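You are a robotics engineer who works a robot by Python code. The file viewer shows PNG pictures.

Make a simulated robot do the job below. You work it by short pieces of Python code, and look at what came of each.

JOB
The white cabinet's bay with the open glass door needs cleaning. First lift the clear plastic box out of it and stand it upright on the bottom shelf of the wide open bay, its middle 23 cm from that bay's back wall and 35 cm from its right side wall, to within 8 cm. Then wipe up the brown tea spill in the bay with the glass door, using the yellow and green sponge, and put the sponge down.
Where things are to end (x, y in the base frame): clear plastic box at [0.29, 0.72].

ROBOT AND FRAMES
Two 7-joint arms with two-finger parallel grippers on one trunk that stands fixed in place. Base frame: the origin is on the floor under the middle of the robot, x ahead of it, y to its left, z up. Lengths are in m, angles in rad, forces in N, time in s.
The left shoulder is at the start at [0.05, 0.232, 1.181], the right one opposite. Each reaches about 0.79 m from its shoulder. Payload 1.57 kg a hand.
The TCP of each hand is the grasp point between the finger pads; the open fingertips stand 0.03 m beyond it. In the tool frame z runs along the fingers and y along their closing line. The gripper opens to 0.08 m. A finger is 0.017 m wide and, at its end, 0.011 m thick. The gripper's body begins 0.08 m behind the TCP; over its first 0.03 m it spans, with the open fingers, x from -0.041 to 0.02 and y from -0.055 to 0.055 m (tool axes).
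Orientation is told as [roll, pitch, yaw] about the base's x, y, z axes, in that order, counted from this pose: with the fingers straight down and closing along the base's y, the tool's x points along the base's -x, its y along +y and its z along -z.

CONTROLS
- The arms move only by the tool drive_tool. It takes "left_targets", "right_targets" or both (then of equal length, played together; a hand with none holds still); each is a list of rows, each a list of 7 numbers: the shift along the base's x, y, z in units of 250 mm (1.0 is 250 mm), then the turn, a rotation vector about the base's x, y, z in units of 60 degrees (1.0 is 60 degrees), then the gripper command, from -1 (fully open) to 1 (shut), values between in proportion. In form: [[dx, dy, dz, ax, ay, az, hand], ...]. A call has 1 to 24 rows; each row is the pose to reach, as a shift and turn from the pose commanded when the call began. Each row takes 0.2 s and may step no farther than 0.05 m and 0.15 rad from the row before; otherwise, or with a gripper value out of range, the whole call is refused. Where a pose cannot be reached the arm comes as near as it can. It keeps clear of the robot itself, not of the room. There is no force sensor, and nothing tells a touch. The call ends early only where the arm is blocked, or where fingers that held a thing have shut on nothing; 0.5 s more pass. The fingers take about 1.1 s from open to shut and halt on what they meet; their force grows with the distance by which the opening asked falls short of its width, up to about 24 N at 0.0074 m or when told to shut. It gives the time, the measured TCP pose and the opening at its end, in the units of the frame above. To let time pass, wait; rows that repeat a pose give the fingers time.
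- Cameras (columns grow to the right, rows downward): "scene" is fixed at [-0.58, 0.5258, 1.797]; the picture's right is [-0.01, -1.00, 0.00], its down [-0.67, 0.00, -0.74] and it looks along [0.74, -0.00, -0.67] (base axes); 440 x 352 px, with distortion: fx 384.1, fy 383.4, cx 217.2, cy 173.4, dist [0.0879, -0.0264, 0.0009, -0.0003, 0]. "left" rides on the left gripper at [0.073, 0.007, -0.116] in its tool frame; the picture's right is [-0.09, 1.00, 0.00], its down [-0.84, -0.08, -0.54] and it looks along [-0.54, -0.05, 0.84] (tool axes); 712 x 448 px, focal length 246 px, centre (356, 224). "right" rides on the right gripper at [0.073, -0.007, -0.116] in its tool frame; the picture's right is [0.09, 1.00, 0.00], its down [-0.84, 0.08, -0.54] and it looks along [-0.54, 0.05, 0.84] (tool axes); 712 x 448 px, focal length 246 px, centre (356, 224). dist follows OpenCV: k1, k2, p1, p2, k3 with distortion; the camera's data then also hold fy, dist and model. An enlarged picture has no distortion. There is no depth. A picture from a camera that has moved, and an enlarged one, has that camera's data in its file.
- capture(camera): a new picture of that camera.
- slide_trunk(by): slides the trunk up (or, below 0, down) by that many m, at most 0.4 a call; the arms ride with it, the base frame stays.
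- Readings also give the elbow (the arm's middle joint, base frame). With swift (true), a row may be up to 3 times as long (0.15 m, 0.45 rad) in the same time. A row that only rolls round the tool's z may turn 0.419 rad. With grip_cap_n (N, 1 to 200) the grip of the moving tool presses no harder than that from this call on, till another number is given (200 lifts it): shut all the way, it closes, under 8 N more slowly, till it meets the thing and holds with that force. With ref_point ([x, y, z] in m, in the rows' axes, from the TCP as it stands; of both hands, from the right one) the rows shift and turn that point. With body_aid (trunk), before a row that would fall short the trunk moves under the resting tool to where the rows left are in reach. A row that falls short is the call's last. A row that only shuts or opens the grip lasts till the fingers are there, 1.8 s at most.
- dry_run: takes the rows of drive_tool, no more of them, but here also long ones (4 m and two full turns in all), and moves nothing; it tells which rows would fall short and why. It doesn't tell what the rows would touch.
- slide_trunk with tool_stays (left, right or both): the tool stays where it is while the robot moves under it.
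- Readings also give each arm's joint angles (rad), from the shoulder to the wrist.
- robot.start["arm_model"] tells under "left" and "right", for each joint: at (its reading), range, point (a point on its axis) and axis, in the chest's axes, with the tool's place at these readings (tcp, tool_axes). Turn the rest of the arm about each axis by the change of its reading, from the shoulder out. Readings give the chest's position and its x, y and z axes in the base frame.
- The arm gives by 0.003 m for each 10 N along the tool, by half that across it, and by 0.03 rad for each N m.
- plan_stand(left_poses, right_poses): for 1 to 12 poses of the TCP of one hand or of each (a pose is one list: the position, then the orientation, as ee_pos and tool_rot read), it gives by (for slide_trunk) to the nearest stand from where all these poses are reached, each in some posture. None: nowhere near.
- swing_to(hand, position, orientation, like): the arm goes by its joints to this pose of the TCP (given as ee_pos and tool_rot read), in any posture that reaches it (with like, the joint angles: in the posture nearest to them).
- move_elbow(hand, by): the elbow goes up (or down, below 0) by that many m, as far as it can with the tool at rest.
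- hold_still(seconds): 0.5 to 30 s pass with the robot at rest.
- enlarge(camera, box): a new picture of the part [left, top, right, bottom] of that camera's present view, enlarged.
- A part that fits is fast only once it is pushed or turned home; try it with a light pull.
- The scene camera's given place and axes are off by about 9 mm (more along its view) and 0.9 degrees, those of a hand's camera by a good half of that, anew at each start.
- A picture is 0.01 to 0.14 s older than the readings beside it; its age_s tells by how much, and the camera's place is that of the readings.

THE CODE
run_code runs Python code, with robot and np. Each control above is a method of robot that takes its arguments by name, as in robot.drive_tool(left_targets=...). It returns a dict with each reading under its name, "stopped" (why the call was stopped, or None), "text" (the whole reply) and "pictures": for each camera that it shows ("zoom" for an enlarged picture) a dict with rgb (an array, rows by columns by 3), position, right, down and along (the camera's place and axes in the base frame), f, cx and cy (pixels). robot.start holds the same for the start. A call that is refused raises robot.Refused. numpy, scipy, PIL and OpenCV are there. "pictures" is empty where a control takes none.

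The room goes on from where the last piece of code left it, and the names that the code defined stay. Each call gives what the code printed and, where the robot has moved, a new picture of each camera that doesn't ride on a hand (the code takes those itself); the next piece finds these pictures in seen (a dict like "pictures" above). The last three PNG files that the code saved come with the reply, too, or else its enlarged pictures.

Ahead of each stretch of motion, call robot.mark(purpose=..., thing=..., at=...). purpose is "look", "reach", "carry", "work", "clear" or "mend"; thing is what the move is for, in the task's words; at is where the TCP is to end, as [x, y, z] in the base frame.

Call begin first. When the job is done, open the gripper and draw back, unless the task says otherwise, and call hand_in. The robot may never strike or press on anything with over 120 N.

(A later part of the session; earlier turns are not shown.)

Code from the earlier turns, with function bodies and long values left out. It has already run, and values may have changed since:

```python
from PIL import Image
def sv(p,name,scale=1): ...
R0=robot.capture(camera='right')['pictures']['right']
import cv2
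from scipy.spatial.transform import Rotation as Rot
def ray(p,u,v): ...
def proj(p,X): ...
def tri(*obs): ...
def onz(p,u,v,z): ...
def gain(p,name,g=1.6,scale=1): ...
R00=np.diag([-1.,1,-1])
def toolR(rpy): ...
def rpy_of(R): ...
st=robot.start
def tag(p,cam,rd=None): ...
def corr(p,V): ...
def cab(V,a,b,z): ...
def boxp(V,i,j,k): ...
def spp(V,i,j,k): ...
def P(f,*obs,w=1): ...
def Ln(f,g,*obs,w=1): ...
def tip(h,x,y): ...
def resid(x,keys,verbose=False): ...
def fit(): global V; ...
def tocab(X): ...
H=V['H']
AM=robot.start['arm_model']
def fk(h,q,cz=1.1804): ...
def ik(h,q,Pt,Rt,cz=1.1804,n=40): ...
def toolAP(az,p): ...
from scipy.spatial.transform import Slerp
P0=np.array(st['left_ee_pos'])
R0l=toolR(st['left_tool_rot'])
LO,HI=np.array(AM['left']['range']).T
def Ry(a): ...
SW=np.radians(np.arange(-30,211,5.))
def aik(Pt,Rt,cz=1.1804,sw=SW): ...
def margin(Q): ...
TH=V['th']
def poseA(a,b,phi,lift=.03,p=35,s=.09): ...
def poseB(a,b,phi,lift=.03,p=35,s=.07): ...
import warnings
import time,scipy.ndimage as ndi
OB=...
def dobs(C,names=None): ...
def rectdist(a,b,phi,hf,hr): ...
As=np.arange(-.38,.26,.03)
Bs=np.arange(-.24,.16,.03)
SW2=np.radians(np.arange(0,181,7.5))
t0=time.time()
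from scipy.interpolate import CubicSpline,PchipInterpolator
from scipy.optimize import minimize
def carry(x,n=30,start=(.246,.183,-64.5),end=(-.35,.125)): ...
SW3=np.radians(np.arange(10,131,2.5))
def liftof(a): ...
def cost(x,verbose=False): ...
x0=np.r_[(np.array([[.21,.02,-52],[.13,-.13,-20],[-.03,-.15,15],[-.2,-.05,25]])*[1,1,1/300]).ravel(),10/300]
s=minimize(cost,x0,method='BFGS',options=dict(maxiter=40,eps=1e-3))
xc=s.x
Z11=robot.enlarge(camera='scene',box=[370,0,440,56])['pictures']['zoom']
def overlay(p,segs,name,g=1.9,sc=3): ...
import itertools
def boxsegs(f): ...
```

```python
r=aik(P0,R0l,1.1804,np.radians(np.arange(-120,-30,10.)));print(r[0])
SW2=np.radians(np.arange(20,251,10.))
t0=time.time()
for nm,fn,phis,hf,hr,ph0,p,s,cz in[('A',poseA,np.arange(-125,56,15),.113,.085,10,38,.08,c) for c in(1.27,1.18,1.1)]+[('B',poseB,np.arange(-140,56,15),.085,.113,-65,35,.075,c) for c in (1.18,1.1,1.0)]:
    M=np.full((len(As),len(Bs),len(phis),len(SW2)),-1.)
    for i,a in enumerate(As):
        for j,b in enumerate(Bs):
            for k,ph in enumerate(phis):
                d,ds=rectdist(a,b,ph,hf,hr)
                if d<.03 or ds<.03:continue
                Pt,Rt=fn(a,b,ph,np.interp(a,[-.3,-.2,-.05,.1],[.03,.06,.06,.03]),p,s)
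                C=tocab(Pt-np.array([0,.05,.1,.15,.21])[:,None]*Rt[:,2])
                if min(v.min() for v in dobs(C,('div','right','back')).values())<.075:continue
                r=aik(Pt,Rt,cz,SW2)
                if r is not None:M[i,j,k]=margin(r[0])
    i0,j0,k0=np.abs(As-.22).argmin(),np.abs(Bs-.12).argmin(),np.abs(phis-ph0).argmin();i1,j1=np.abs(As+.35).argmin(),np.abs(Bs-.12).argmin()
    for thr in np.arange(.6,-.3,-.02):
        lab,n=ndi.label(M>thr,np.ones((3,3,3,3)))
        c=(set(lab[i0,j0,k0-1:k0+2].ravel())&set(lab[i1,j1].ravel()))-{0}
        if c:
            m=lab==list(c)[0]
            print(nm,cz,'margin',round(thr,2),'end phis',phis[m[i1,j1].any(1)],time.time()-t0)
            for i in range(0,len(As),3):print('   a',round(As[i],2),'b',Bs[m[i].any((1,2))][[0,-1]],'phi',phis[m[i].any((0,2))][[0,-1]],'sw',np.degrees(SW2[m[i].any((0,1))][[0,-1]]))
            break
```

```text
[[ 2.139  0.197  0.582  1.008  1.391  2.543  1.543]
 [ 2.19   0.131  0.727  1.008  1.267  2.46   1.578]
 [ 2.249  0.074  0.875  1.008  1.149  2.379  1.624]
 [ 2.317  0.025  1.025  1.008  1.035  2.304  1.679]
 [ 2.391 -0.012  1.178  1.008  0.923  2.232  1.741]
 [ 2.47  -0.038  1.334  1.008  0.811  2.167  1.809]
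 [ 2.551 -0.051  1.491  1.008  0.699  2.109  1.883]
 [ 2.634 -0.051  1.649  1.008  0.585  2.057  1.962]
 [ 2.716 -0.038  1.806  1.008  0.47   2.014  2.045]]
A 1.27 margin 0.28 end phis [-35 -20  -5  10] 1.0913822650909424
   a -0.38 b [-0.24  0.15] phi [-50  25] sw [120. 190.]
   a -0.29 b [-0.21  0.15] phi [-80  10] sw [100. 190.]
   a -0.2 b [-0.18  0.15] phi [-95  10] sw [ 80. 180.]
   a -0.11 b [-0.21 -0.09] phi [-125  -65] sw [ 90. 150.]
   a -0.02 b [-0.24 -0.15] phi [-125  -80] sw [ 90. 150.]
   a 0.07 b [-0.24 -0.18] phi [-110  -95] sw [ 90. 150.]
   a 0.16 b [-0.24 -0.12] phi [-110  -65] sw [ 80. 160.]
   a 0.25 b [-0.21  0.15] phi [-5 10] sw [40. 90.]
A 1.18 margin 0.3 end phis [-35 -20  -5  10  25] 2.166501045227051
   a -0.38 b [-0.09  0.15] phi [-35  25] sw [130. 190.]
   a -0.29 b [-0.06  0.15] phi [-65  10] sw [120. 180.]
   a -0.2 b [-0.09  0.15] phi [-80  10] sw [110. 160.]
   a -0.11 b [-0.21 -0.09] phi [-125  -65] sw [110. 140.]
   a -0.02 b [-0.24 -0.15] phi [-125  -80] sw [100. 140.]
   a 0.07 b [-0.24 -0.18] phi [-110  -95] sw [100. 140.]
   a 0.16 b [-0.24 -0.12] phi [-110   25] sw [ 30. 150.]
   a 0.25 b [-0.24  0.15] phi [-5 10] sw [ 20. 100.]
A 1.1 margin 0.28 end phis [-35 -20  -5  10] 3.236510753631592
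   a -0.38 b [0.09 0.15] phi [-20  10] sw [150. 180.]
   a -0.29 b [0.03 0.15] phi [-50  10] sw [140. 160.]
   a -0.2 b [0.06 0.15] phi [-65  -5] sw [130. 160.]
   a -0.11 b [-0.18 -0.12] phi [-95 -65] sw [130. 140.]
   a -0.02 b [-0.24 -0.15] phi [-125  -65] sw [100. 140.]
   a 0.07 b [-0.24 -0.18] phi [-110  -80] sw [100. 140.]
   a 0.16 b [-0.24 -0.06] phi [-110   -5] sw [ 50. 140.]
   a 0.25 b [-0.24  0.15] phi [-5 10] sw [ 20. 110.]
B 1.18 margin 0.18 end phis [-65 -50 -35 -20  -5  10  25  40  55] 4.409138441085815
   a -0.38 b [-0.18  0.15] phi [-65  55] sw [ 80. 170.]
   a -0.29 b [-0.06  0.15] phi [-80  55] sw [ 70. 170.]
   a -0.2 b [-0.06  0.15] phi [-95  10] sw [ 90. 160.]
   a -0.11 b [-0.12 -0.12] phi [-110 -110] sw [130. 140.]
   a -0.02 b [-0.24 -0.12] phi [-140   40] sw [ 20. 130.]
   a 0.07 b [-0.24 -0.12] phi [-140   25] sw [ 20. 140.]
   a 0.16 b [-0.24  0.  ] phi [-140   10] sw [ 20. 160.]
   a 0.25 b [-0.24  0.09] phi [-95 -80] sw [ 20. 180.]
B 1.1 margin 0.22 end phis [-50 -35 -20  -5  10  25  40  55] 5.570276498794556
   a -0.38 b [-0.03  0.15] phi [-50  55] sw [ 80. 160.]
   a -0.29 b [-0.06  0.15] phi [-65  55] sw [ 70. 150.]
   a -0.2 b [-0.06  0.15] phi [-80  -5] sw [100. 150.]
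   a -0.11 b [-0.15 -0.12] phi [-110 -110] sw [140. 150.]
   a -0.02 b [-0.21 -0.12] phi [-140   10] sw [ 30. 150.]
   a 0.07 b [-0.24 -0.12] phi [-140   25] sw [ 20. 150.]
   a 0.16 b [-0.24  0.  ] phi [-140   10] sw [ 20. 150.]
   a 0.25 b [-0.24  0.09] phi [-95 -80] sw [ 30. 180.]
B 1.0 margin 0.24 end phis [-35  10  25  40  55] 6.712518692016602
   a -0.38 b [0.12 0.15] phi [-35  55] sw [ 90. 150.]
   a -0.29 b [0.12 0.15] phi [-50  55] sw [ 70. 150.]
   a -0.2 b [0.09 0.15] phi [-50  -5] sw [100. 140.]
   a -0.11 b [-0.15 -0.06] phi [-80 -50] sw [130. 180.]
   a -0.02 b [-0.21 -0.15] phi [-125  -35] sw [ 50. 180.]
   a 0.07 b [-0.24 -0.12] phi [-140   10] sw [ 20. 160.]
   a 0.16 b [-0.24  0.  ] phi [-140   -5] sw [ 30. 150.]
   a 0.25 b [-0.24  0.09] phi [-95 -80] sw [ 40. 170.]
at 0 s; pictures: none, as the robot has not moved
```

```python
def rmat(ax,a):
    c,s=np.cos(a),np.sin(a);o,z=np.ones_like(a),np.zeros_like(a)
    m={'x':[o,z,z,z,c,-s,z,s,c],'y':[c,z,s,z,o,z,-s,z,c],'z':[c,-s,z,s,c,z,z,z,o]}[ax]
    return np.stack(m,-1).reshape(a.shape+(3,3))
def fkv(Q,cz=1.1804):
    Q=np.atleast_2d(Q);S=np.array([.0502,.2323,cz])
    Ru=rmat('y',-Q[:,0])@rmat('x',Q[:,1])@rmat('z',Q[:,2]);E=S+Ru@[.02,0,-.2945]
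    Rf=Ru@rmat('y',-Q[:,3]);Wp=E+Rf@[-.02,0,-.2848]
    Rt=Rf@rmat('z',Q[:,4])@rmat('y',-Q[:,5])@rmat('z',Q[:,6])@R00
    return Wp+.21*Rt[:,:,2],Rt,E,Wp
def handpts(op=.08):
    pts=[(0,s*(op/2+.005),z,.011) for s in(1,-1) for z in(.022,0,-.025,-.05,-.075)]
    pts+=[(x,y,z,.008) for x in(-.033,.012) for y in(-.047,0,.047) for z in(-.088,-.118)]
    pts+=[(0,0,-.15,.04),(0,0,-.21,.045),(.082,.008,-.13,.021)]
    return np.array(pts)
def handclear(Pt,Rt,op=.08,names=None,each=False):
    hp=handpts(op);X=Pt[:,None]+np.einsum('nij,kj->nki',Rt,hp[:,:3]);D={k:v-hp[:,3] for k,v in dobs(tocab(X),names).items()}
    return D if each else np.min([v.min(1) for v in D.values()],0)
def armpts(E,Wp,cz=1.1804):
    S=np.array([.0502,.2323,cz]);t=np.linspace(0,1,7)[None,:,None]
    return S+(E[:,None]-S)*t,E[:,None]+(Wp-E)[:,None]*t
def bodyd(X,cz=1.1804):
    return np.minimum(np.linalg.norm(X-[0,0,cz-.19],axis=-1)-.205,np.linalg.norm(X-[0,0,cz-.04],axis=-1)-.14)
def boxd(C,a,b,ph,z0,hf=.115,hr=.085,h=.109):
    p=np.radians(ph);d=C-[a,b,z0+h/2];l=np.abs(np.stack([d[...,:2]@[-np.sin(p),np.cos(p)],d[...,:2]@[np.cos(p),np.sin(p)],d[...,2]],-1))-[hf,hr,h/2]
    return np.linalg.norm(np.maximum(l,0),axis=-1)+np.minimum(l.max(-1),0)
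SW3=np.radians(np.arange(30,171,2.5))
def costA(x,verbose=False,p=38,s=.075):
    T=carry(x,start=(.246,.183,25.5));c=0
    for a,b,ph in T:
        d,ds=rectdist(a,b,ph,.115,.085);Pt,Rt=poseA(a,b,ph,liftof(a),p,s);r=aik(Pt,Rt,1.18,SW3)
        L=np.linalg.norm(Pt-.21*Rt[:,2]-[.05,.232,1.18]);c+=3e4*max(0,L-.57)**2
        if r is None:c+=10;continue
        m=margin(r[0]);i=m.argmax();dh=handclear(Pt[None],Rt[None],0,('div','right','shelfR','shelfW'))[0]
        U,F=armpts(r[1][i:i+1],r[2][None]);da=boxd(tocab(np.r_[U[0],F[0]]),a,b,ph,H+liftof(a)).min()-.048
        df=min(v.min() for v in dobs(tocab(F[0])).values())-.045
        c+=3e3*(max(0,.045-d)**2+max(0,.05-ds)**2+max(0,.035-dh)**2+max(0,.035-df)**2)+60*max(0,.3-m.max())**2
        if verbose:print(np.array([a,b,ph]),np.array([d,ds,dh,da,df]),round(m.max(),2),np.degrees(SW3[m>0][[0,-1]]),round(np.degrees(SW3[i])),r[0][i].round(2))
    D=np.diff(T*[1,1,1/300],axis=0);c+=60*(D**2).sum()+600*(np.diff(D,axis=0)**2).sum()
    return c
x0=np.r_[(np.array([[.23,.02,-5],[.19,-.14,-55],[.0,-.19,-85],[-.2,-.07,-65]])*[1,1,1/300]).ravel(),-35/300]
s=minimize(costA,x0,method='BFGS',options=dict(maxiter=40,eps=5e-4));xa=s.x;print(s.fun);costA(xa,True)
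```

```text
10.3231278454467
[ 0.246  0.183 25.5  ] [0.018 0.501 0.014 0.094 0.017] 0.45 [ 32.5 170. ] 60 [ 1.81  0.11 -2.08  0.52 -1.94  1.56  1.59]
[ 0.233  0.128 21.014] [0.037 0.443 0.014 0.094 0.06 ] 0.38 [ 32.5 170. ] 55 [ 2.01  0.3  -2.18  1.11 -1.86  1.61  1.86]
[ 0.22   0.076 16.431] [0.056 0.389 0.026 0.094 0.102] 0.37 [ 32.5 170. ] 55 [ 2.11  0.39 -2.19  1.45 -1.85  1.64  1.99]
[ 0.21   0.028 11.655] [0.074 0.34  0.063 0.094 0.119] 0.34 [30.  82.5] 55 [ 2.19  0.44 -2.18  1.7  -1.84  1.66  2.09]
[ 0.202 -0.014  6.588] [0.076 0.3   0.087 0.094 0.121] 0.35 [30. 80.] 53 [ 2.28  0.46 -2.21  1.89 -1.81  1.64  2.16]
[ 0.197 -0.047  1.135] [0.082 0.27  0.095 0.094 0.12 ] 0.37 [30. 80.] 53 [ 2.33  0.49 -2.2   2.04 -1.82  1.62  2.18]
[ 0.197 -0.07  -4.803] [0.089 0.253 0.103 0.094 0.116] 0.38 [30.  82.5] 55 [ 2.33  0.55 -2.16  2.14 -1.87  1.61  2.15]
[  0.201  -0.081 -11.27 ] [0.083 0.25  0.106 0.094 0.119] 0.32 [30.  87.5] 53 [ 2.41  0.57 -2.23  2.2  -1.91  1.5   2.1 ]
[  0.207  -0.084 -18.202] [0.066 0.258 0.105 0.094 0.114] 0.29 [ 35. 100.] 55 [ 2.42  0.65 -2.25  2.23 -1.99  1.41  1.99]
[  0.212  -0.083 -25.518] [0.052 0.269 0.102 0.094 0.109] 0.28 [ 42.5 117.5] 60 [ 2.4   0.76 -2.26  2.23 -2.08  1.32  1.84]
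[  0.212  -0.08  -33.139] [0.044 0.27  0.086 0.094 0.112] 0.29 [ 50. 140.] 65 [ 2.4   0.88 -2.27  2.23 -2.13  1.2   1.65]
[  0.205  -0.08  -40.984] [0.045 0.256 0.062 0.094 0.125] 0.3 [ 60.  157.5] 72 [ 2.36  1.03 -2.22  2.22 -2.15  1.09  1.41]
[  0.189  -0.085 -48.97 ] [0.059 0.235 0.043 0.094 0.111] 0.3 [ 67.5 170. ] 80 [ 2.32  1.19 -2.17  2.21 -2.1   0.99  1.14]
[  0.162  -0.096 -56.888] [0.069 0.208 0.033 0.094 0.103] 0.29 [ 80. 170.] 88 [ 2.31  1.36 -2.12  2.22 -1.97  0.92  0.82]
[  0.127  -0.112 -64.37 ] [0.059 0.181 0.034 0.094 0.11 ] 0.28 [ 95. 170.] 95 [ 2.38  1.52 -2.13  2.23 -1.76  0.91  0.48]
[  0.087  -0.128 -71.036] [0.056 0.16  0.04  0.094 0.131] 0.29 [102.5 167.5] 105 [-0.57  1.46  0.95  2.22 -1.55  1.02  0.17]
[  0.045  -0.144 -76.507] [0.059 0.131 0.05  0.094 0.121] 0.31 [107.5 167.5] 112 [-0.68  1.35  1.17  2.21 -1.37  1.14 -0.06]
[  0.003  -0.155 -80.401] [0.064 0.096 0.066 0.094 0.111] 0.34 [112.5 165. ] 118 [-0.79  1.26  1.37  2.17 -1.22  1.26 -0.23]
[ -0.036  -0.159 -82.367] [0.065 0.076 0.089 0.089 0.108] 0.37 [115. 165.] 125 [-0.7   1.17  1.37  2.14 -1.17  1.4  -0.33]
[ -0.071  -0.156 -82.442] [0.057 0.071 0.106 0.075 0.106] 0.42 [117.5 162.5] 130 [-0.69  1.1   1.43  2.09 -1.14  1.52 -0.41]
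[ -0.103  -0.146 -80.967] [0.044 0.079 0.103 0.071 0.103] 0.42 [120. 160.] 132 [-0.73  1.05  1.51  2.03 -1.12  1.59 -0.48]
[ -0.133  -0.13  -78.289] [0.044 0.095 0.099 0.073 0.099] 0.36 [120. 160.] 135 [-0.74  1.03  1.57  1.95 -1.13  1.65 -0.53]
[ -0.161  -0.109 -74.756] [0.069 0.115 0.094 0.081 0.095] 0.34 [122.5 160. ] 135 [-0.8   1.02  1.63  1.85 -1.15  1.67 -0.59]
[ -0.188  -0.084 -70.717] [0.09  0.141 0.086 0.084 0.089] 0.3 [125. 160.] 135 [-0.85  1.02  1.68  1.74 -1.18  1.68 -0.64]
[ -0.215  -0.055 -66.491] [0.104 0.17  0.08  0.08  0.083] 0.29 [125. 160.] 138 [-0.82  1.05  1.69  1.62 -1.25  1.71 -0.69]
[ -0.242  -0.022 -62.187] [0.11  0.202 0.077 0.08  0.077] 0.29 [127.5 162.5] 138 [-0.86  1.09  1.72  1.47 -1.3   1.71 -0.75]
[ -0.269   0.012 -57.822] [0.127 0.237 0.078 0.079 0.078] 0.3 [127.5 167.5] 140 [-0.81  1.14  1.71  1.31 -1.39  1.71 -0.81]
[ -0.296   0.049 -53.411] [0.153 0.274 0.085 0.082 0.085] 0.33 [127.5 170. ] 140 [-0.81  1.2   1.7   1.12 -1.45  1.67 -0.9 ]
[ -0.323   0.087 -48.969] [0.127 0.313 0.094 0.084 0.094] 0.36 [127.5 170. ] 142 [-0.74  1.3   1.67  0.88 -1.54  1.65 -1.  ]
[ -0.35    0.125 -44.512] [0.086 0.352 0.104 0.089 0.104] 0.41 [132.5 170. ] 145 [-0.67  1.45  1.64  0.53 -1.62  1.59 -1.15]
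at 0 s; pictures: none, as the robot has not moved
```

```python
SW2=np.radians(np.arange(-200,41,7.5))
t0=time.time()
for nm,fn,phis,hf,hr,ph0,p,s,cz in[('A',poseA,np.arange(-125,116,15),.113,.085,10,38,.08,c) for c in(1.27,1.18,1.08,.98)]+[('B',poseB,np.arange(-140,86,15),.085,.113,-65,35,.075,c) for c in (1.27,1.18,1.08,.98)]:
    M=np.full((len(As),len(Bs),len(phis),len(SW2)),-1.)
    for i,a in enumerate(As):
        for j,b in enumerate(Bs):
            for k,ph in enumerate(phis):
                d,ds=rectdist(a,b,ph,hf,hr)
                if d<.025 or ds<.03:continue
                Pt,Rt=fn(a,b,ph,np.interp(a,[-.3,-.2,-.05,.1],[.03,.06,.06,.03]),p,s)
                if handclear(Pt[None],Rt[None],0,('div','right'))[0]<.02:continue
                r=aik(Pt,Rt,cz,SW2)
                if r is not None:M[i,j,k]=margin(r[0])
    i0,j0,k0=np.abs(As-.22).argmin(),np.abs(Bs-.12).argmin(),np.abs(phis-ph0).argmin();i1,j1=np.abs(As+.35).argmin(),np.abs(Bs-.12).argmin()
    for thr in np.arange(.6,-.6,-.02):
        lab,n=ndi.label(M>thr,np.ones((3,3,3,3)))
        c=(set(lab[i0,j0,k0-1:k0+2].ravel())&set(lab[i1,j1].ravel()))-{0}
        if c:
            m=lab==list(c)[0]
            print(nm,cz,'margin',round(thr,2),'end phis',phis[m[i1,j1].any(1)],time.time()-t0)
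            if thr>0:
              for i in range(0,len(As),3):print('   a',round(As[i],2),'b',Bs[m[i].any((1,2))][[0,-1]],'phi',phis[m[i].any((0,2))][[0,-1]],'sw',np.degrees(SW2[m[i].any((0,1))][[0,-1]]))
            break
```

```text
A 1.27 margin -0.0 end phis [-35 -20  -5  10  25  40  55  70  85 100 115] 1.5722758769989014
A 1.18 margin -0.02 end phis [-35 -20  -5  10  25  40  55  70  85 100 115] 3.108851671218872
A 1.08 margin -0.12 end phis [-35 -20  -5  10  25  40  55  70  85 100 115] 4.649805784225464
A 0.98 margin -0.1 end phis [-20  -5  10  25  40  55  70  85 100] 6.152220964431763
B 1.27 margin -0.02 end phis [-95 -80 -65 -50 -35 -20  -5  10  25  40  55  70] 7.595882177352905
B 1.18 margin 0.02 end phis [-65 -50 -35 -20  -5] 9.03389835357666
   a -0.38 b [-0.09  0.15] phi [-65  -5] sw [-200.  -162.5]
   a -0.29 b [-0.12  0.15] phi [-65  -5] sw [-200. -170.]
   a -0.2 b [-0.12  0.15] phi [-80 -20] sw [-200. -185.]
   a -0.11 b [-0.18 -0.03] phi [-110  -80] sw [-200.  -192.5]
   a -0.02 b [-0.18 -0.18] phi [-125 -125] sw [-200. -200.]
   a 0.07 b [-0.24 -0.15] phi [-140 -125] sw [-200. -200.]
   a 0.16 b [-0.24  0.06] phi [-140  -80] sw [-200. -170.]
   a 0.25 b [-0.24  0.12] phi [-95 -80] sw [-200.  -162.5]
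B 1.08 margin 0.12 end phis [-50 -35 -20] 10.44264268875122
   a -0.38 b [-0.09  0.15] phi [-50  -5] sw [-200.  -192.5]
   a -0.29 b [-0.12  0.15] phi [-65 -20] sw [-200.  -192.5]
   a -0.2 b [-0.18  0.15] phi [-95 -50] sw [-200. -170.]
   a -0.11 b [-0.18 -0.03] phi [-110  -65] sw [-200. -170.]
   a -0.02 b [-0.21 -0.15] phi [-125 -110] sw [-200. -185.]
   a 0.07 b [-0.24 -0.15] phi [-140 -125] sw [-200.  -192.5]
   a 0.16 b [-0.24  0.06] phi [-140  -80] sw [-200.  -192.5]
   a 0.25 b [-0.09  0.12] phi [-95 -80] sw [-200. -170.]
B 0.98 margin 0.08 end phis [-50 -35] 11.829700469970703
   a -0.38 b [0.06 0.15] phi [-35  -5] sw [-200. -200.]
   a -0.29 b [0.03 0.15] phi [-50 -35] sw [-200. -200.]
   a -0.2 b [-0.03  0.15] phi [-65 -50] sw [-200. -200.]
   a -0.11 b [-0.18 -0.03] phi [-110  -65] sw [-200.  -162.5]
   a -0.02 b [-0.21 -0.15] phi [-140  -80] sw [-200. -170.]
   a 0.07 b [-0.24 -0.15] phi [-140 -110] sw [-200. -185.]
   a 0.16 b [-0.24  0.06] phi [-140  -80] sw [-200. -200.]
   a 0.25 b [-0.06  0.12] phi [-95 -80] sw [-200. -170.]
at 0 s; pictures: none, as the robot has not moved
```

```python
FL=np.diag([-1.,-1,1])
def toolU(az,p):return toolAP(az,p)@FL   # camera underneath
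def aikU(Pt,Rt,cz=1.1804,sw=SW):
    r=aik(Pt,Rt@FL,cz,sw)
    if r is None:return None
    Q=r[0].copy();Q[:,4]=(Q[:,4]+2*np.pi)%(2*np.pi)-np.pi;Q[:,5]*=-1
    return Q,r[1],r[2]
OB['upper']=(-1.3,.42,-.0,.36,1.398,2.3);OB['leftdoor']=(-1.3,-.78,-.025,.36,.9,2.3);OB['upR']=(0,.4,0,.36,1.294,2.3)
def clear_all(Q,cz=1.1804):
    Pt,Rt,E,Wp=fkv(Q,cz);dh=handclear(Pt,Rt);U,F=armpts(E,Wp,cz)
    df=np.min([v.min(1) for v in dobs(tocab(F)).values()],0)-.045
    hp=handpts();X=Pt[:,None]+np.einsum('nij,kj->nki',Rt,hp[:,:3])
    db=np.minimum((bodyd(X,cz)-hp[:,3]).min(1),np.minimum(bodyd(F,cz).min(1),bodyd(U[:,3:],cz).min(1))-.045)
    dbx=(boxd(tocab(X),.246,.183,25.5,H)-hp[:,3]).min(1)
    dsp=(boxd(tocab(X),-.119,.018,28,H,.048,.033,.03)-hp[:,3]).min(1)
    return Pt,Rt,E,Wp,np.minimum(np.minimum(dh,df),np.minimum(dbx,dsp)),db
def segdev(Pt):
    d=Pt[-1]-Pt[0];t=np.clip((Pt-Pt[0])@d/(d@d+1e-9),0,1);return np.linalg.norm(Pt-Pt[0]-t[:,None]*d,axis=1).max(),min(Pt[0,2],Pt[-1,2])-Pt[:,2].min()
qs=np.array(st['left_joint angles'],float)
Rso=toolU(TH+np.radians(10),np.radians(35));Pso=cab(V,.2,-.06,1.2)
r=aikU(Pso,Rso,1.1804,np.radians([60,80,100,120,140.]));print(r[0]);qe=r[0][2]
def pathQ(x,qe,n=12):
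    K=np.r_[[qs],x.reshape(-1,7),[qe]];return K,np.concatenate([np.linspace(K[i],K[i+1],n) for i in range(len(K)-1)])
def costT(x,qe,verbose=False):
    K,Q=pathQ(x,qe);Pt,Rt,E,Wp,d,db=clear_all(Q)
    need=np.minimum(.06,np.linalg.norm(Pt-Pt[0],axis=1)*.6)
    L=np.linalg.norm(np.diff(Pt,axis=0),axis=1).sum();A=Rot.from_matrix(Rt[1:]@Rt[:-1].transpose(0,2,1)).magnitude().sum()
    c=L+.08*A+.02*(np.diff(K,axis=0)**2).sum()+300*(np.maximum(0,need-d)**2).sum()+300*(np.maximum(0,.03-db)**2).sum()
    if verbose:
        print('len',L,'rot',A,'cost',c);print(K)
        for i in range(0,len(Q),3):print(tocab(Pt[i]),'z',Rt[i][:,2],'x',Rt[i][:,0],'E',E[i],'W',tocab(Wp[i]),d[i].round(3),db[i].round(3))
    return c
rng=np.random.default_rng(0);best=[]
for tr in range(6):
    x0=np.linspace(qs,qe,5)[1:-1]+rng.normal(0,.35,(3,7));x0[:,3]+=.6;x0=np.clip(x0,LO+.1,HI-.1)
    s=minimize(costT,x0.ravel(),args=(qe,),method='L-BFGS-B',bounds=list(zip(np.tile(LO+.1,3),np.tile(HI-.1,3))),options=dict(maxiter=80));best.append((s.fun,s.x));print(round(s.fun,3))
best.sort(key=lambda t:t[0]);costT(best[0][1],qe,True)
```

```text
[[ 2.156  0.252 -1.945  1.409  1.268 -1.851  1.89 ]
 [ 1.931  0.298 -1.613  1.409  0.963 -2.057  1.782]
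 [ 1.701  0.271 -1.279  1.409  0.594 -2.219  1.588]
 [ 1.496  0.174 -0.963  1.409  0.153 -2.303  1.312]
 [ 1.334  0.022 -0.677  1.409 -0.313 -2.285  1.007]]
1.768
1.763
1.768
1.769
1.768
6.832
len 0.8668079683826219 rot 6.699481775034006 cost 1.7625136673999358
[[ 2.724 -0.038  1.822  1.014  0.459  2.011  2.053]
 [ 2.376 -0.301  1.15   1.218  0.802  1.907  1.962]
 [ 0.95  -0.301  0.043  1.735  0.543  0.977  1.918]
 [ 0.989  0.686 -0.051  2.181  0.875 -1.114  1.864]
 [ 1.701  0.271 -1.279  1.409  0.594 -2.219  1.588]]
[-0.169 -0.056  1.376] z [-0.001 -0.    -1.   ] x [-1.    -0.     0.001] E [0.174 0.24  1.448] W [-0.169 -0.056  1.586] -0.009 0.129
[-0.171 -0.056  1.376] z [-0.008  0.087 -0.996] x [-0.996 -0.089  0.   ] E [0.196 0.22  1.437] W [-0.157 -0.068  1.585] -0.002 0.122
[-0.17  -0.058  1.383] z [-0.004  0.195 -0.981] x [-0.987 -0.159 -0.028] E [0.216 0.199 1.422] W [-0.14  -0.087  1.589] 0.009 0.115
[-0.164 -0.063  1.395] z [ 0.012  0.319 -0.948] x [-0.976 -0.201 -0.08 ] E [0.233 0.177 1.405] W [-0.118 -0.113  1.594] 0.025 0.107
[-0.156 -0.068  1.406] z [ 0.029  0.409 -0.912] x [-0.97  -0.209 -0.125] E [0.243 0.162 1.393] W [-0.1   -0.133  1.598] 0.029 0.101
[-0.19  -0.049  1.395] z [-0.332  0.694 -0.638] x [-0.907 -0.422  0.013] E [0.306 0.159 1.308] W [-0.038 -0.103  1.529] 0.022 0.099
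[-0.17  -0.057  1.42 ] z [-0.538  0.832 -0.137] x [-0.843 -0.533  0.077] E [0.334 0.155 1.205] W [ 0.033 -0.101  1.449] 0.031 0.09
[-0.083 -0.08   1.437] z [-0.46   0.785  0.414] x [-0.828 -0.548  0.12 ] E [0.321 0.149 1.098] W [ 0.102 -0.129  1.35 ] 0.059 0.055
[-0.001 -0.105  1.424] z [-0.264  0.662  0.702] x [-0.841 -0.514  0.168] E [0.291 0.146 1.033] W [ 0.137 -0.165  1.276] 0.085 0.03
[ 0.033 -0.098  1.494] z [-0.005  0.266  0.964] x [-0.81  -0.567  0.153] E [0.303 0.223 1.028] W [ 0.073 -0.137  1.291] 0.067 0.06
[ 0.089 -0.107  1.503] z [ 0.337 -0.177  0.925] x [-0.72  -0.681  0.131] E [0.298 0.301 1.035] W [ 0.013 -0.13   1.309] 0.072 0.089
[ 0.13  -0.104  1.444] z [ 0.7   -0.441  0.562] x [-0.56  -0.827  0.048] E [0.276 0.375 1.054] W [-0.04  -0.142  1.326] 0.06 0.117
[ 0.125 -0.089  1.377] z [ 0.884 -0.421  0.203] x [-0.418 -0.907 -0.062] E [0.252 0.418 1.071] W [-0.069 -0.157  1.334] 0.06 0.133
[ 0.212 -0.079  1.292] z [ 0.897 -0.37  -0.242] x [-0.416 -0.891 -0.182] E [0.29  0.386 1.102] W [ 0.024 -0.157  1.343] 0.064 0.134
[ 0.248 -0.08   1.217] z [ 0.795 -0.103 -0.597] x [-0.416 -0.81  -0.413] E [0.318 0.351 1.143] W [ 0.115 -0.182  1.342] 0.083 0.135
[ 0.231 -0.068  1.185] z [ 0.628  0.356 -0.692] x [-0.383 -0.633 -0.673] E [0.333 0.316 1.19 ] W [ 0.191 -0.214  1.331] 0.094 0.137
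at 0 s; pictures: none, as the robot has not moved
```

```python
def endq(y):
    a,b,z,ph,p,sw=y;Rt=toolU(TH+ph,p);r=aikU(cab(V,a,b,z),Rt,1.1804,np.array([sw]))
    return None if r is None else r[0][0]
def costT2(x,verbose=False):
    qe=endq(x[-6:])
    if qe is None:return 50+x[-5]*100
    c=costT(x[:-6],qe,verbose);qa=x[-13:-6];Pt=fkv(np.linspace(qa,qe,25))[0];dev,sink=segdev(Pt)
    c+=300*max(0,dev-.14)**2+1000*max(0,sink-.02)**2+20*max(0,.2-margin(qe))**2
    c+=np.linalg.norm(x[-6:-3]-[.225,.03,1.16])+.3*(x[-3]-.445)**2+.3*(x[-2]-.7)**2
    if verbose:print('dev',dev,sink,x[-6:],qe)
    return c
bnd=list(zip(np.tile(LO+.12,2),np.tile(HI-.12,2)))+[(.15,.26),(-.12,.0),(1.15,1.26),(-.3,.45),(.4,.8),(.7,1.8)]
best2=[]
for tr in range(4):
    x0=np.r_[best[0][1][:14]+rng.normal(0,.15*(tr>0),14),.22,-.05,1.2,.1,.6,1.1]
    s=minimize(costT2,x0,method='L-BFGS-B',bounds=bnd,options=dict(maxiter=150));best2.append((s.fun,s.x));print(s.fun)
best2.sort(key=lambda t:t[0]);xt=best2[0][1];costT2(xt,True)
Rr=toolU(TH,np.radians(50));Pr=cab(V,.17,-.49,1.62)+.21*Rr[:,2]
q=st['right_joint angles'];Pr0=np.array(st['right_ee_pos']);Rr0=toolR(st['right_tool_rot']);slr=Slerp([0,1],Rot.from_matrix([Rr0,Rr]))
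for t in np.linspace(0,1,6):
    q,e=ik('right',q,Pr0+(Pr-Pr0)*t,slr(t).as_matrix());p,R,pts,_=fk('right',q);print(q,round(e,4),tocab(p),tocab(pts[5]),tocab(pts[3]))
```

```text
2.4266515176246215
2.431765729280284
2.394289084004889
2.3923804717110526
len 1.1259190470474607 rot 6.952183550204593 cost 2.1572595577429157
[[ 2.724 -0.038  1.822  1.014  0.459  2.011  2.053]
 [ 2.112 -0.281  0.254  1.372  1.213  1.887  2.182]
 [ 0.829  0.865 -0.36   2.027  0.837  0.351  1.699]
 [ 1.57   0.608 -1.225  1.772  0.478 -1.811  1.308]]
[-0.169 -0.056  1.376] z [-0.001 -0.    -1.   ] x [-1.    -0.     0.001] E [0.174 0.24  1.448] W [-0.169 -0.056  1.586] -0.009 0.129
[-0.203 -0.06   1.385] z [ 0.022  0.152 -0.988] x [-0.946 -0.317 -0.07 ] E [0.21  0.221 1.428] W [-0.184 -0.085  1.593] 0.013 0.124
[-0.215 -0.078  1.424] z [ 0.052  0.412 -0.91 ] x [-0.826 -0.495 -0.271] E [0.242 0.198 1.402] W [-0.162 -0.147  1.615] 0.053 0.116
[-0.192 -0.111  1.482] z [ 0.077  0.713 -0.697] x [-0.706 -0.455 -0.543] E [0.269 0.173 1.369] W [-0.098 -0.228  1.628] 0.082 0.106
[-0.153 -0.143  1.521] z [ 0.106  0.878 -0.467] x [-0.647 -0.296 -0.702] E [0.284 0.155 1.344] W [-0.039 -0.29   1.619] 0.105 0.098
[-0.23  -0.122  1.527] z [-0.466  0.883 -0.055] x [-0.72  -0.414 -0.557] E [0.335 0.243 1.256] W [-0.03  -0.185  1.539] 0.081 0.131
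[-0.184 -0.153  1.562] z [-0.654  0.476  0.588] x [-0.735 -0.582 -0.347] E [0.328 0.33  1.156] W [-0.016 -0.127  1.439] 0.082 0.133
[-0.017 -0.158  1.527] z [-0.219 -0.142  0.965] x [-0.604 -0.757 -0.248] E [0.266 0.408 1.082] W [-0.006 -0.104  1.324] 0.059 0.134
[ 0.099 -0.142  1.419] z [ 0.246 -0.487  0.838] x [-0.508 -0.801 -0.316] E [0.208 0.452 1.062] W [-0.009 -0.106  1.243] 0.059 0.138
[ 0.227 -0.118  1.345] z [ 0.655 -0.618  0.435] x [-0.423 -0.777 -0.467] E [0.243 0.435 1.084] W [ 0.038 -0.123  1.253] 0.06 0.141
[ 0.281 -0.081  1.251] z [ 0.892 -0.447 -0.069] x [-0.367 -0.626 -0.689] E [0.272 0.416 1.117] W [ 0.082 -0.146  1.265] 0.065 0.145
[ 0.251 -0.032  1.191] z [ 0.914  0.035 -0.404] x [-0.363 -0.375 -0.853] E [0.294 0.398 1.157] W [ 0.12  -0.172  1.276] 0.059 0.151
dev 0.11880817440198439 0.003397262937368195 [ 0.194 -0.008  1.19  -0.285  0.457  1.8  ] [ 1.57   0.608 -1.225  1.772  0.478 -1.811  1.308]
[ 2.428 -0.143 -1.545  0.885 -0.798  1.984 -1.931] 0.0 [ 0.14  -0.304  1.317] [ 0.14  -0.304  1.527] [ 0.232 -0.543  1.399]
[ 2.487 -0.055 -1.495  0.981 -0.856  1.926 -2.06 ] 0.0 [ 0.146 -0.314  1.345] [ 0.137 -0.343  1.553] [ 0.242 -0.569  1.414]
[ 2.531  0.034 -1.442  1.065 -0.912  1.866 -2.191] 0.0 [ 0.152 -0.324  1.374] [ 0.138 -0.382  1.575] [ 0.253 -0.595  1.423]
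[ 2.558  0.122 -1.385  1.135 -0.963  1.805 -2.328] 0.0 [ 0.158 -0.335  1.402] [ 0.144 -0.42   1.593] [ 0.266 -0.619  1.428]
[ 2.57   0.206 -1.325  1.191 -1.008  1.742 -2.471] 0.0 [ 0.164 -0.345  1.431] [ 0.155 -0.457  1.608] [ 0.28  -0.64   1.429]
[ 2.567  0.284 -1.261  1.228 -1.042  1.678 -2.625] 0.0 [ 0.17  -0.355  1.459] [ 0.17 -0.49  1.62] [ 0.294 -0.658  1.426]
at 0 s; pictures: none, as the robot has not moved
```

```python
def pathQ(x,qe,n=16):
    K=np.r_[[qs],x.reshape(-1,7)];Q=CubicSpline(np.linspace(0,1,len(K)),K,bc_type='natural')(np.linspace(0,1,36))
    return np.r_[K,[qe]],np.r_[Q,np.linspace(K[-1],qe,n)]
def costT3(x,verbose=False):
    c=costT2(x,verbose);qe=endq(x[-6:])
    if qe is None:return c
    Q=pathQ(x[:-6],qe)[1];Pt=fkv(Q[:36])[0];d=clear_all(Q[:10])[4]
    return c+10*(np.maximum(0,.12-margin(Q[6:]))**2).sum()+300*(np.diff(Pt,2,axis=0)**2).sum()+500*(np.maximum(0,np.minimum(.05,-.009+.009*np.arange(10))-d)**2).sum()
bnd=list(zip(np.tile(LO+.12,3),np.tile(HI-.12,3)))+[(.15,.26),(-.12,-.04),(1.15,1.26),(0,.45),(.4,.8),(.7,1.5)]
best3=[]
for tr in range(4):
    x0=np.r_[best[0][1][:14]+rng.normal(0,.15*(tr>0),14),xt[7:14],.22,-.05,1.2,.1,.6,1.2]
    s=minimize(costT3,x0,method='L-BFGS-B',bounds=bnd,options=dict(maxiter=250));best3.append((s.fun,s.x));print(s.fun)
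best3.sort(key=lambda t:t[0]);x3=best3[0][1];costT3(x3,True)
def rows(P0,R0,Ps,Rs,g):
    g=np.broadcast_to(g,len(Ps))
    return[[float(v) for v in np.r_[(p-P0)/.25,Rot.from_matrix(R@R0.T).as_rotvec()/(np.pi/3),gi]] for p,R,gi in zip(Ps,Rs,g)]
def resample(Ps,Rs,n=None,dl=.035,da=.13,ease=.5):
    Ps=np.array(Ps);Rs=np.array(Rs)
    dp=np.linalg.norm(np.diff(Ps,axis=0),axis=1);dr=Rot.from_matrix(Rs[1:]@Rs[:-1].transpose(0,2,1)).magnitude()
    s=np.r_[0,np.cumsum(((dp/dl)**4+(dr/da)**4)**.25+1e-9)]
    if n is None:n=int(np.ceil(s[-1]+2*ease))
    w=np.ones(n)
    if n>2:w[0]=w[-1]=1-ease
    u=np.minimum(np.cumsum(w)/w.sum()*s[-1],s[-1])
    return np.array([np.interp(u,s,Ps[:,i]) for i in range(3)]).T,Slerp(s,Rot.from_matrix(Rs))(u).as_matrix()
Q=pathQ(x3[:-6],endq(x3[-6:]))[1][:36];Pt,Rt,_,_=fkv(Q)
PL,RL=resample(Pt,Rt,24,.04,.14,.4);print(len(PL),Rot.from_matrix(RL[1:]@RL[:-1].transpose(0,2,1)).magnitude().max(),np.linalg.norm(np.diff(PL,axis=0),axis=1).max())
u=np.clip(np.arange(1,25)/16,0,1);u=u*u*(3-2*u)
PR=Pr0+(Pr-Pr0)*u[:,None];RR=slr(u).as_matrix()
rl=rows(Pt[0],Rt[0],PL,RL,-1);rr=rows(Pr0,Rr0,PR,RR,-1)
print(robot.dry_run(left_targets=rl,right_targets=rr)['text'])
```

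```text
1.7426594853942758
1.7386602502549326
1.7426272997120178
1.7398717591206037
len 0.5376521432324624 rot 6.805144173605658 cost 1.4932868685394511
[[ 2.724 -0.038  1.822  1.014  0.459  2.011  2.053]
 [ 1.764 -0.153  0.193  1.586  1.2    1.863  1.87 ]
 [ 0.974  1.345 -0.942  2.107  1.518  1.492  1.854]
 [ 2.214  1.709 -1.646  2.321  1.491 -0.37   2.006]
 [ 2.251  0.476 -1.981  1.68   1.386 -1.742  1.886]]
[-0.169 -0.056  1.376] z [-0.001 -0.    -1.   ] x [-1.    -0.     0.001] E [0.174 0.24  1.448] W [-0.169 -0.056  1.586] -0.009 0.129
[-0.177 -0.064  1.382] z [-0.014  0.202 -0.979] x [-0.976 -0.216 -0.031] E [0.223 0.196 1.417] W [-0.145 -0.092  1.588] 0.015 0.114
[-0.172 -0.078  1.405] z [ 0.005  0.462 -0.887] x [-0.932 -0.319 -0.172] E [0.263 0.164 1.373] W [-0.104 -0.148  1.592] 0.045 0.102
[-0.163 -0.091  1.426] z [-0.012  0.703 -0.711] x [-0.888 -0.334 -0.316] E [0.301 0.159 1.318] W [-0.057 -0.194  1.575] 0.064 0.1
[-0.161 -0.095  1.431] z [-0.144  0.877 -0.458] x [-0.858 -0.341 -0.384] E [0.336 0.198 1.247] W [-0.009 -0.205  1.528] 0.069 0.113
[-0.159 -0.094  1.423] z [-0.379  0.923 -0.071] x [-0.855 -0.378 -0.355] E [0.339 0.289 1.16 ] W [ 0.034 -0.175  1.438] 0.063 0.122
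[-0.138 -0.095  1.413] z [-0.481  0.746  0.46 ] x [-0.877 -0.413 -0.246] E [0.28  0.399 1.101] W [ 0.045 -0.135  1.317] 0.064 0.137
[-0.095 -0.094  1.398] z [-0.281  0.363  0.888] x [-0.878 -0.47  -0.086] E [0.188 0.484 1.109] W [ 0.001 -0.107  1.211] 0.062 0.157
[-0.046 -0.091  1.376] z [ 0.089 -0.041  0.995] x [-0.829 -0.558  0.051] E [0.11  0.52  1.154] W [-0.065 -0.098  1.167] 0.063 0.173
[-0.001 -0.089  1.355] z [ 0.415 -0.321  0.851] x [-0.758 -0.639  0.129] E [0.06  0.527 1.184] W [-0.111 -0.103  1.177] 0.061 0.179
[ 0.033 -0.092  1.339] z [ 0.634 -0.485  0.602] x [-0.688 -0.709  0.153] E [0.033 0.527 1.186] W [-0.133 -0.113  1.213] 0.066 0.178
[ 0.051 -0.1    1.33 ] z [ 0.773 -0.551  0.314] x [-0.607 -0.786  0.116] E [0.029 0.527 1.173] W [-0.145 -0.133  1.264] 0.079 0.175
[ 0.048 -0.104  1.325] z [ 0.848 -0.516  0.12 ] x [-0.525 -0.85   0.055] E [0.034 0.527 1.167] W [-0.155 -0.153  1.3  ] 0.087 0.174
[ 0.101 -0.084  1.271] z [ 0.851 -0.478 -0.219] x [-0.496 -0.867 -0.034] E [0.093 0.523 1.209] W [-0.096 -0.139  1.317] 0.066 0.185
[ 0.135 -0.07   1.22 ] z [ 0.789 -0.33  -0.518] x [-0.477 -0.861 -0.178] E [0.148 0.502 1.251] W [-0.032 -0.138  1.329] 0.059 0.192
[ 0.15  -0.06   1.184] z [ 0.69  -0.078 -0.719] x [-0.466 -0.808 -0.36 ] E [0.197 0.464 1.289] W [ 0.035 -0.15   1.335] 0.061 0.193
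[ 0.152 -0.054  1.17 ] z [ 0.58   0.239 -0.779] x [-0.459 -0.695 -0.554] E [0.237 0.413 1.321] W [ 0.101 -0.176  1.334] 0.074 0.185
[ 0.15  -0.06   1.181] z [ 0.472  0.556 -0.684] x [-0.442 -0.521 -0.73 ] E [0.265 0.351 1.344] W [ 0.162 -0.213  1.325] 0.079 0.168
dev 0.012988303251958046 0.0112861226849581 [ 0.15  -0.06   1.181  0.079  0.753  1.082] [ 2.251  0.476 -1.981  1.68   1.386 -1.742  1.886]
24 0.21403850458442142 0.022824053748573547
left hand would fall short: row 5, 6, 7, 8, 9, 10, 11, 12, 13, 14, 15, 16, 17, 18, 19, 20, 21 (row 5: joint 1, 2 at its end (1 is at the shoulder); short by 0.015 m and 0.209 rad; another posture of the arm reaches the last pose; with body_aid the robot looks for a place from which the rows are in reach)
at 0 s; pictures: scene
```

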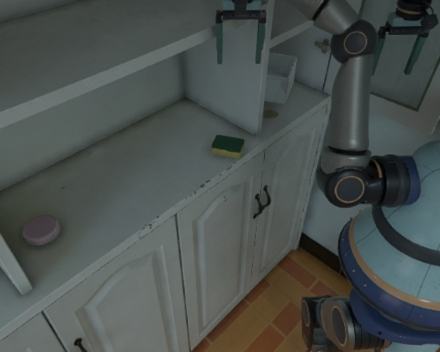

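```python
def pathQ(x,qe,n=18):
    K=np.r_[[qs],x.reshape(-1,7),[qe]];return K,np.concatenate([np.linspace(K[i],K[i+1],n) for i in range(len(K)-1)])
def costS(x,verbose=False):
    qe=endq(x[-6:])
    if qe is None:return 50+x[-5]*100
    K,Q=pathQ(x[:-6],qe);Pt,Rt,E,Wp,d,db=clear_all(Q)
    L=np.linalg.norm(np.diff(Pt,axis=0),axis=1).sum();A=Rot.from_matrix(Rt[1:]@Rt[:-1].transpose(0,2,1)).magnitude().sum()
    c=L+.1*A+.02*(np.diff(K,axis=0)**2).sum()+300*(np.maximum(0,.06-d)**2).sum()+300*(np.maximum(0,.05-db)**2).sum()
    ds=[segdev(Pt[:18]),segdev(Pt[18:])]
    for dev,sink in ds:c+=300*max(0,dev-.13)**2+1000*max(0,sink-.015)**2
    c+=20*max(0,.25-margin(qe))**2+np.linalg.norm(x[-6:-3]-[.225,.03,1.16])+.3*(x[-3]-.445)**2+.3*(x[-2]-.7)**2
    if verbose:
        print(L,A,c,ds,x[-6:]);print(K)
        for i in range(0,len(Q),2):print(tocab(Pt[i]),'z',Rt[i][:,2],'E',E[i],'W',tocab(Wp[i]),d[i].round(3),db[i].round(3))
    return c
qs0=np.array(st['left_joint angles'],float)
P1=cab(V,-.165,-.10,1.385);R1=Rot.from_rotvec([.42,-.03,.2]).as_matrix()@R0l
q=qs0;sl=Slerp([0,1],Rot.from_matrix([R0l,R1]))
for t in np.linspace(0,1,7):
    q,e=ik('left',q,P0+(P1-P0)*t,sl(t).as_matrix());print(q,round(e,4),clear_all(q)[4])
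qs=q
def optS():
    bnd=list(zip(LO+.15,HI-.15))+[(.17,.26),(-.12,-.04),(1.15,1.26),(0,.45),(.4,.8),(.9,1.5)];o=[]
    for tr in range(5):
        x0=np.r_[np.array([1,.5,-.1,2,.8,.5,1.8])+rng.normal(0,.3*(tr>0),7),.22,-.05,1.2,.1,.6,1.2]
        s=minimize(costS,x0,method='L-BFGS-B',bounds=bnd,options=dict(maxiter=200));o.append((s.fun,s.x))
    o.sort(key=lambda t:t[0]);print([round(a,3) for a,b in o]);costS(o[0][1],True);return o[0][1]
xs=optS()
u=np.arange(1,11)/10;u=.5*u+.5*u*u*(3-2*u)
rl=rows(P0,R0l,P0+(P1-P0)*u[:,None],sl(u).as_matrix(),-1);rr=rows(Pr0,Rr0,Pr0+(Pr-Pr0)*u[:,None],slr(u).as_matrix(),-1)
print(Rot.from_matrix(Rr@Rr0.T).magnitude()*np.diff(u).max())
print(robot.dry_run(left_targets=rl,right_targets=rr)['text'])
```

```text
[ 2.73  -0.036  1.831  1.01   0.451  2.007  2.057] 0.0001 [-0.009]
[ 2.736 -0.112  1.809  1.091  0.436  1.944  2.063] 0.0 [0.004]
[ 2.739 -0.186  1.788  1.166  0.422  1.884  2.071] 0.0 [0.016]
[ 2.738 -0.257  1.767  1.235  0.409  1.826  2.083] 0.0 [0.029]
[ 2.735 -0.327  1.747  1.3    0.396  1.772  2.098] 0.0 [0.042]
[ 2.729 -0.396  1.727  1.36   0.383  1.72   2.116] 0.0 [0.054]
[ 2.729 -0.396  1.735  1.334  0.349  1.708  2.162] 0.0149 [0.052]
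[np.float64(4.169), np.float64(7.475), np.float64(7.475), np.float64(7.475), np.float64(7.475)]
1.69082492220138 7.192817910146578 4.169327601163307 [(np.float64(0.1495299931978993), np.float64(0.0)), (np.float64(0.15781362749097352), np.float64(0.0))] [ 0.26  -0.078  1.26   0.     0.7    1.215]
[[ 2.729 -0.396  1.735  1.334  0.349  1.708  2.162]
 [ 2.817 -0.192  0.978  0.239 -2.492 -1.095  2.818]
 [ 2.12   0.114 -1.714  1.079  1.198 -1.839  1.546]]
[-0.168 -0.09   1.391] z [-0.023  0.388 -0.921] E [0.165 0.137 1.435] W [-0.107 -0.145  1.585] 0.052 0.086
[-0.259 -0.074  1.501] z [-0.184  0.799 -0.572] E [0.162 0.144 1.439] W [-0.113 -0.166  1.621] 0.046 0.089
[-0.304 -0.098  1.641] z [-0.329  0.943 -0.055] E [0.158 0.151 1.443] W [-0.116 -0.19   1.653] 0.072 0.092
[-0.288 -0.145  1.775] z [-0.348  0.82   0.454] E [0.155 0.157 1.446] W [-0.115 -0.216  1.68 ] 0.115 0.095
[-0.222 -0.185  1.87 ] z [-0.189  0.568  0.801] E [0.151 0.164 1.449] W [-0.11  -0.242  1.702] 0.158 0.098
[-0.142 -0.196  1.912] z [0.098 0.375 0.922] E [0.147 0.171 1.452] W [-0.101 -0.266  1.718] 0.175 0.1
[-0.088 -0.178  1.909] z [0.371 0.373 0.85 ] E [0.143 0.177 1.455] W [-0.088 -0.289  1.73 ] 0.149 0.102
[-0.084 -0.154  1.88 ] z [0.471 0.56  0.682] E [0.139 0.183 1.458] W [-0.071 -0.307  1.737] 0.11 0.105
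[-0.125 -0.155  1.846] z [0.314 0.803 0.507] E [0.135 0.189 1.46 ] W [-0.053 -0.321  1.739] 0.1 0.107
[-0.152 -0.171  1.829] z [0.147 0.89  0.431] E [0.133 0.192 1.461] W [-0.042 -0.325  1.739] 0.113 0.108
[-0.158 -0.131  1.799] z [0.218 0.929 0.301] E [0.152 0.199 1.456] W [-0.053 -0.302  1.736] 0.076 0.112
[-0.142 -0.112  1.781] z [0.311 0.919 0.242] E [0.171 0.204 1.448] W [-0.052 -0.295  1.731] 0.06 0.115
[-0.099 -0.107  1.773] z [0.432 0.867 0.247] E [0.192 0.208 1.438] W [-0.034 -0.3    1.722] 0.058 0.118
[-0.025 -0.108  1.761] z [0.576 0.771 0.272] E [0.213 0.212 1.426] W [ 0.003 -0.308  1.704] 0.063 0.12
[ 0.073 -0.11   1.724] z [0.73  0.638 0.243] E [0.235 0.217 1.41 ] W [ 0.059 -0.313  1.673] 0.068 0.123
[ 0.177 -0.106  1.642] z [0.854 0.511 0.095] E [0.257 0.223 1.391] W [ 0.125 -0.308  1.622] 0.067 0.126
[ 0.255 -0.094  1.509] z [ 0.875  0.449 -0.182] E [0.277 0.231 1.369] W [ 0.191 -0.29   1.548] 0.059 0.129
[ 0.276 -0.081  1.344] z [ 0.707  0.49  -0.509] E [0.295 0.241 1.345] W [ 0.243 -0.259  1.451] 0.051 0.132
0.12897326681083085
every row is in reach
at 0 s; pictures: scene
```

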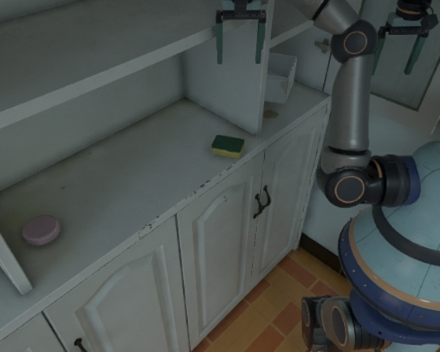

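```python
def costS2(x,verbose=False):
    global qs
    qs=x[:7];Q=np.linspace(qs0,qs,10);Pt,Rt,E,Wp,d,db=clear_all(Q)
    L=np.linalg.norm(np.diff(Pt,axis=0),axis=1).sum();A=Rot.from_matrix(Rt[1:]@Rt[:-1].transpose(0,2,1)).magnitude().sum()
    p,R,pts,axs=fk('left',(qs+qs0)/2);J=np.r_[np.cross(axs,p-pts).T,axs.T];n=np.linalg.svd(J)[2][-1]
    c=L+.1*A+.02*((qs-qs0)**2).sum()+30*(n@(qs-qs0))**2+600*(np.maximum(0,np.minimum(.05,-.009+.012*np.arange(10))-d)**2).sum()
    if verbose:print('drive',L,A,n@(qs-qs0),d,tocab(Pt[-1]))
    return c+costS(x[7:],verbose)
bnd=list(zip(LO+.12,HI-.12))+list(zip(LO+.15,HI-.15))+[(.15,.26),(-.12,-.04),(1.15,1.26),(0,.45),(.4,.8),(.9,1.5)];o=[]
for tr in range(8):
    x0=np.r_[2.7,-.1,1.8,1.4,.5,1.3,2,np.array([1,1.3,-.9,2.1,1.4,1.2,1.8] if tr%2 else [1,.5,-.1,2,.8,.5,1.8])+rng.normal(0,.3*(tr>1),7),.2,-.06,1.2,.1,.6,1.2]
    s=minimize(costS2,x0,method='SLSQP',bounds=bnd,options=dict(maxiter=100));o.append((s.fun,s.x))
o.sort(key=lambda t:t[0]);print([round(a,3) for a,b in o]);xs=o[0][1];costS2(xs,True)
```

```text
[np.float64(2.64), np.float64(2.64), np.float64(2.641), np.float64(2.641), np.float64(2.641), np.float64(2.641), np.float64(2.641), np.float64(2.641)]
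drive 0.36416484739173444 2.406966099611597 -0.0044549714923711025 [-0.009  0.001  0.018  0.028  0.038  0.049  0.062  0.076  0.092  0.109] [-0.214 -0.298  1.549]
0.9753592008083166 4.662672849602381 1.9770190703091912 [(np.float64(0.10381235716678282), np.float64(0.0)), (np.float64(0.11928777462227305), np.float64(0.013770278444739548))] [ 0.164 -0.04   1.155  0.     0.743  1.27 ]
[[ 2.268 -0.281  0.895  1.179 -0.521  1.887  2.837]
 [ 0.959  1.169 -0.668  2.079  0.137  0.274  2.153]
 [ 2.054  0.54  -1.823  1.677  1.178 -1.764  1.796]]
[-0.214 -0.298  1.549] z [-0.955 -0.019 -0.296] E [0.262 0.166 1.374] W [-0.075 -0.154  1.611] 0.109 0.103
[-0.242 -0.285  1.548] z [-0.979 -0.136 -0.15 ] E [0.294 0.213 1.345] W [-0.116 -0.12   1.58 ] 0.075 0.122
[-0.25  -0.287  1.555] z [-0.969 -0.247  0.011] E [0.315 0.26  1.308] W [-0.142 -0.106  1.552] 0.061 0.139
[-0.231 -0.294  1.567] z [-0.916 -0.356  0.184] E [0.323 0.306 1.265] W [-0.148 -0.105  1.528] 0.06 0.152
[-0.185 -0.297  1.578] z [-0.809 -0.464  0.36 ] E [0.318 0.35  1.222] W [-0.133 -0.108  1.502] 0.063 0.154
[-0.114 -0.288  1.577] z [-0.634 -0.573  0.52 ] E [0.299 0.391 1.182] W [-0.104 -0.109  1.467] 0.063 0.155
[-0.026 -0.263  1.55 ] z [-0.383 -0.676  0.629] E [0.269 0.428 1.15 ] W [-0.069 -0.106  1.417] 0.061 0.156
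[ 0.062 -0.226  1.486] z [-0.07  -0.761  0.645] E [0.23  0.461 1.128] W [-0.04  -0.103  1.351] 0.065 0.158
[ 0.131 -0.184  1.382] z [ 0.264 -0.807  0.528] E [0.186 0.487 1.12 ] W [-0.028 -0.103  1.271] 0.062 0.161
[ 0.152 -0.165  1.317] z [ 0.418 -0.808  0.416] E [0.163 0.498 1.121] W [-0.03  -0.106  1.229] 0.065 0.163
[ 0.189 -0.127  1.313] z [ 0.588 -0.709  0.388] E [0.188 0.487 1.124] W [-0.004 -0.109  1.231] 0.062 0.162
[ 0.225 -0.099  1.293] z [ 0.733 -0.622  0.275] E [0.212 0.475 1.133] W [ 0.024 -0.116  1.235] 0.061 0.162
[ 0.256 -0.081  1.262] z [ 0.838 -0.537  0.097] E [0.234 0.461 1.148] W [ 0.052 -0.125  1.242] 0.068 0.163
[ 0.275 -0.071  1.225] z [ 0.892 -0.436 -0.119] E [0.254 0.446 1.168] W [ 0.078 -0.138  1.25 ] 0.071 0.164
[ 0.279 -0.064  1.188] z [ 0.893 -0.297 -0.339] E [0.269 0.43  1.192] W [ 0.102 -0.152  1.259] 0.059 0.166
[ 0.265 -0.057  1.158] z [ 0.843 -0.107 -0.527] E [0.281 0.413 1.22 ] W [ 0.124 -0.166  1.269] 0.066 0.169
[ 0.234 -0.049  1.142] z [ 0.747  0.13  -0.652] E [0.287 0.395 1.25 ] W [ 0.142 -0.179  1.279] 0.059 0.171
[ 0.19  -0.042  1.145] z [ 0.607  0.393 -0.691] E [0.287 0.376 1.282] W [ 0.157 -0.19   1.29 ] 0.069 0.173
at 0 s; pictures: none, as the robot has not moved
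```

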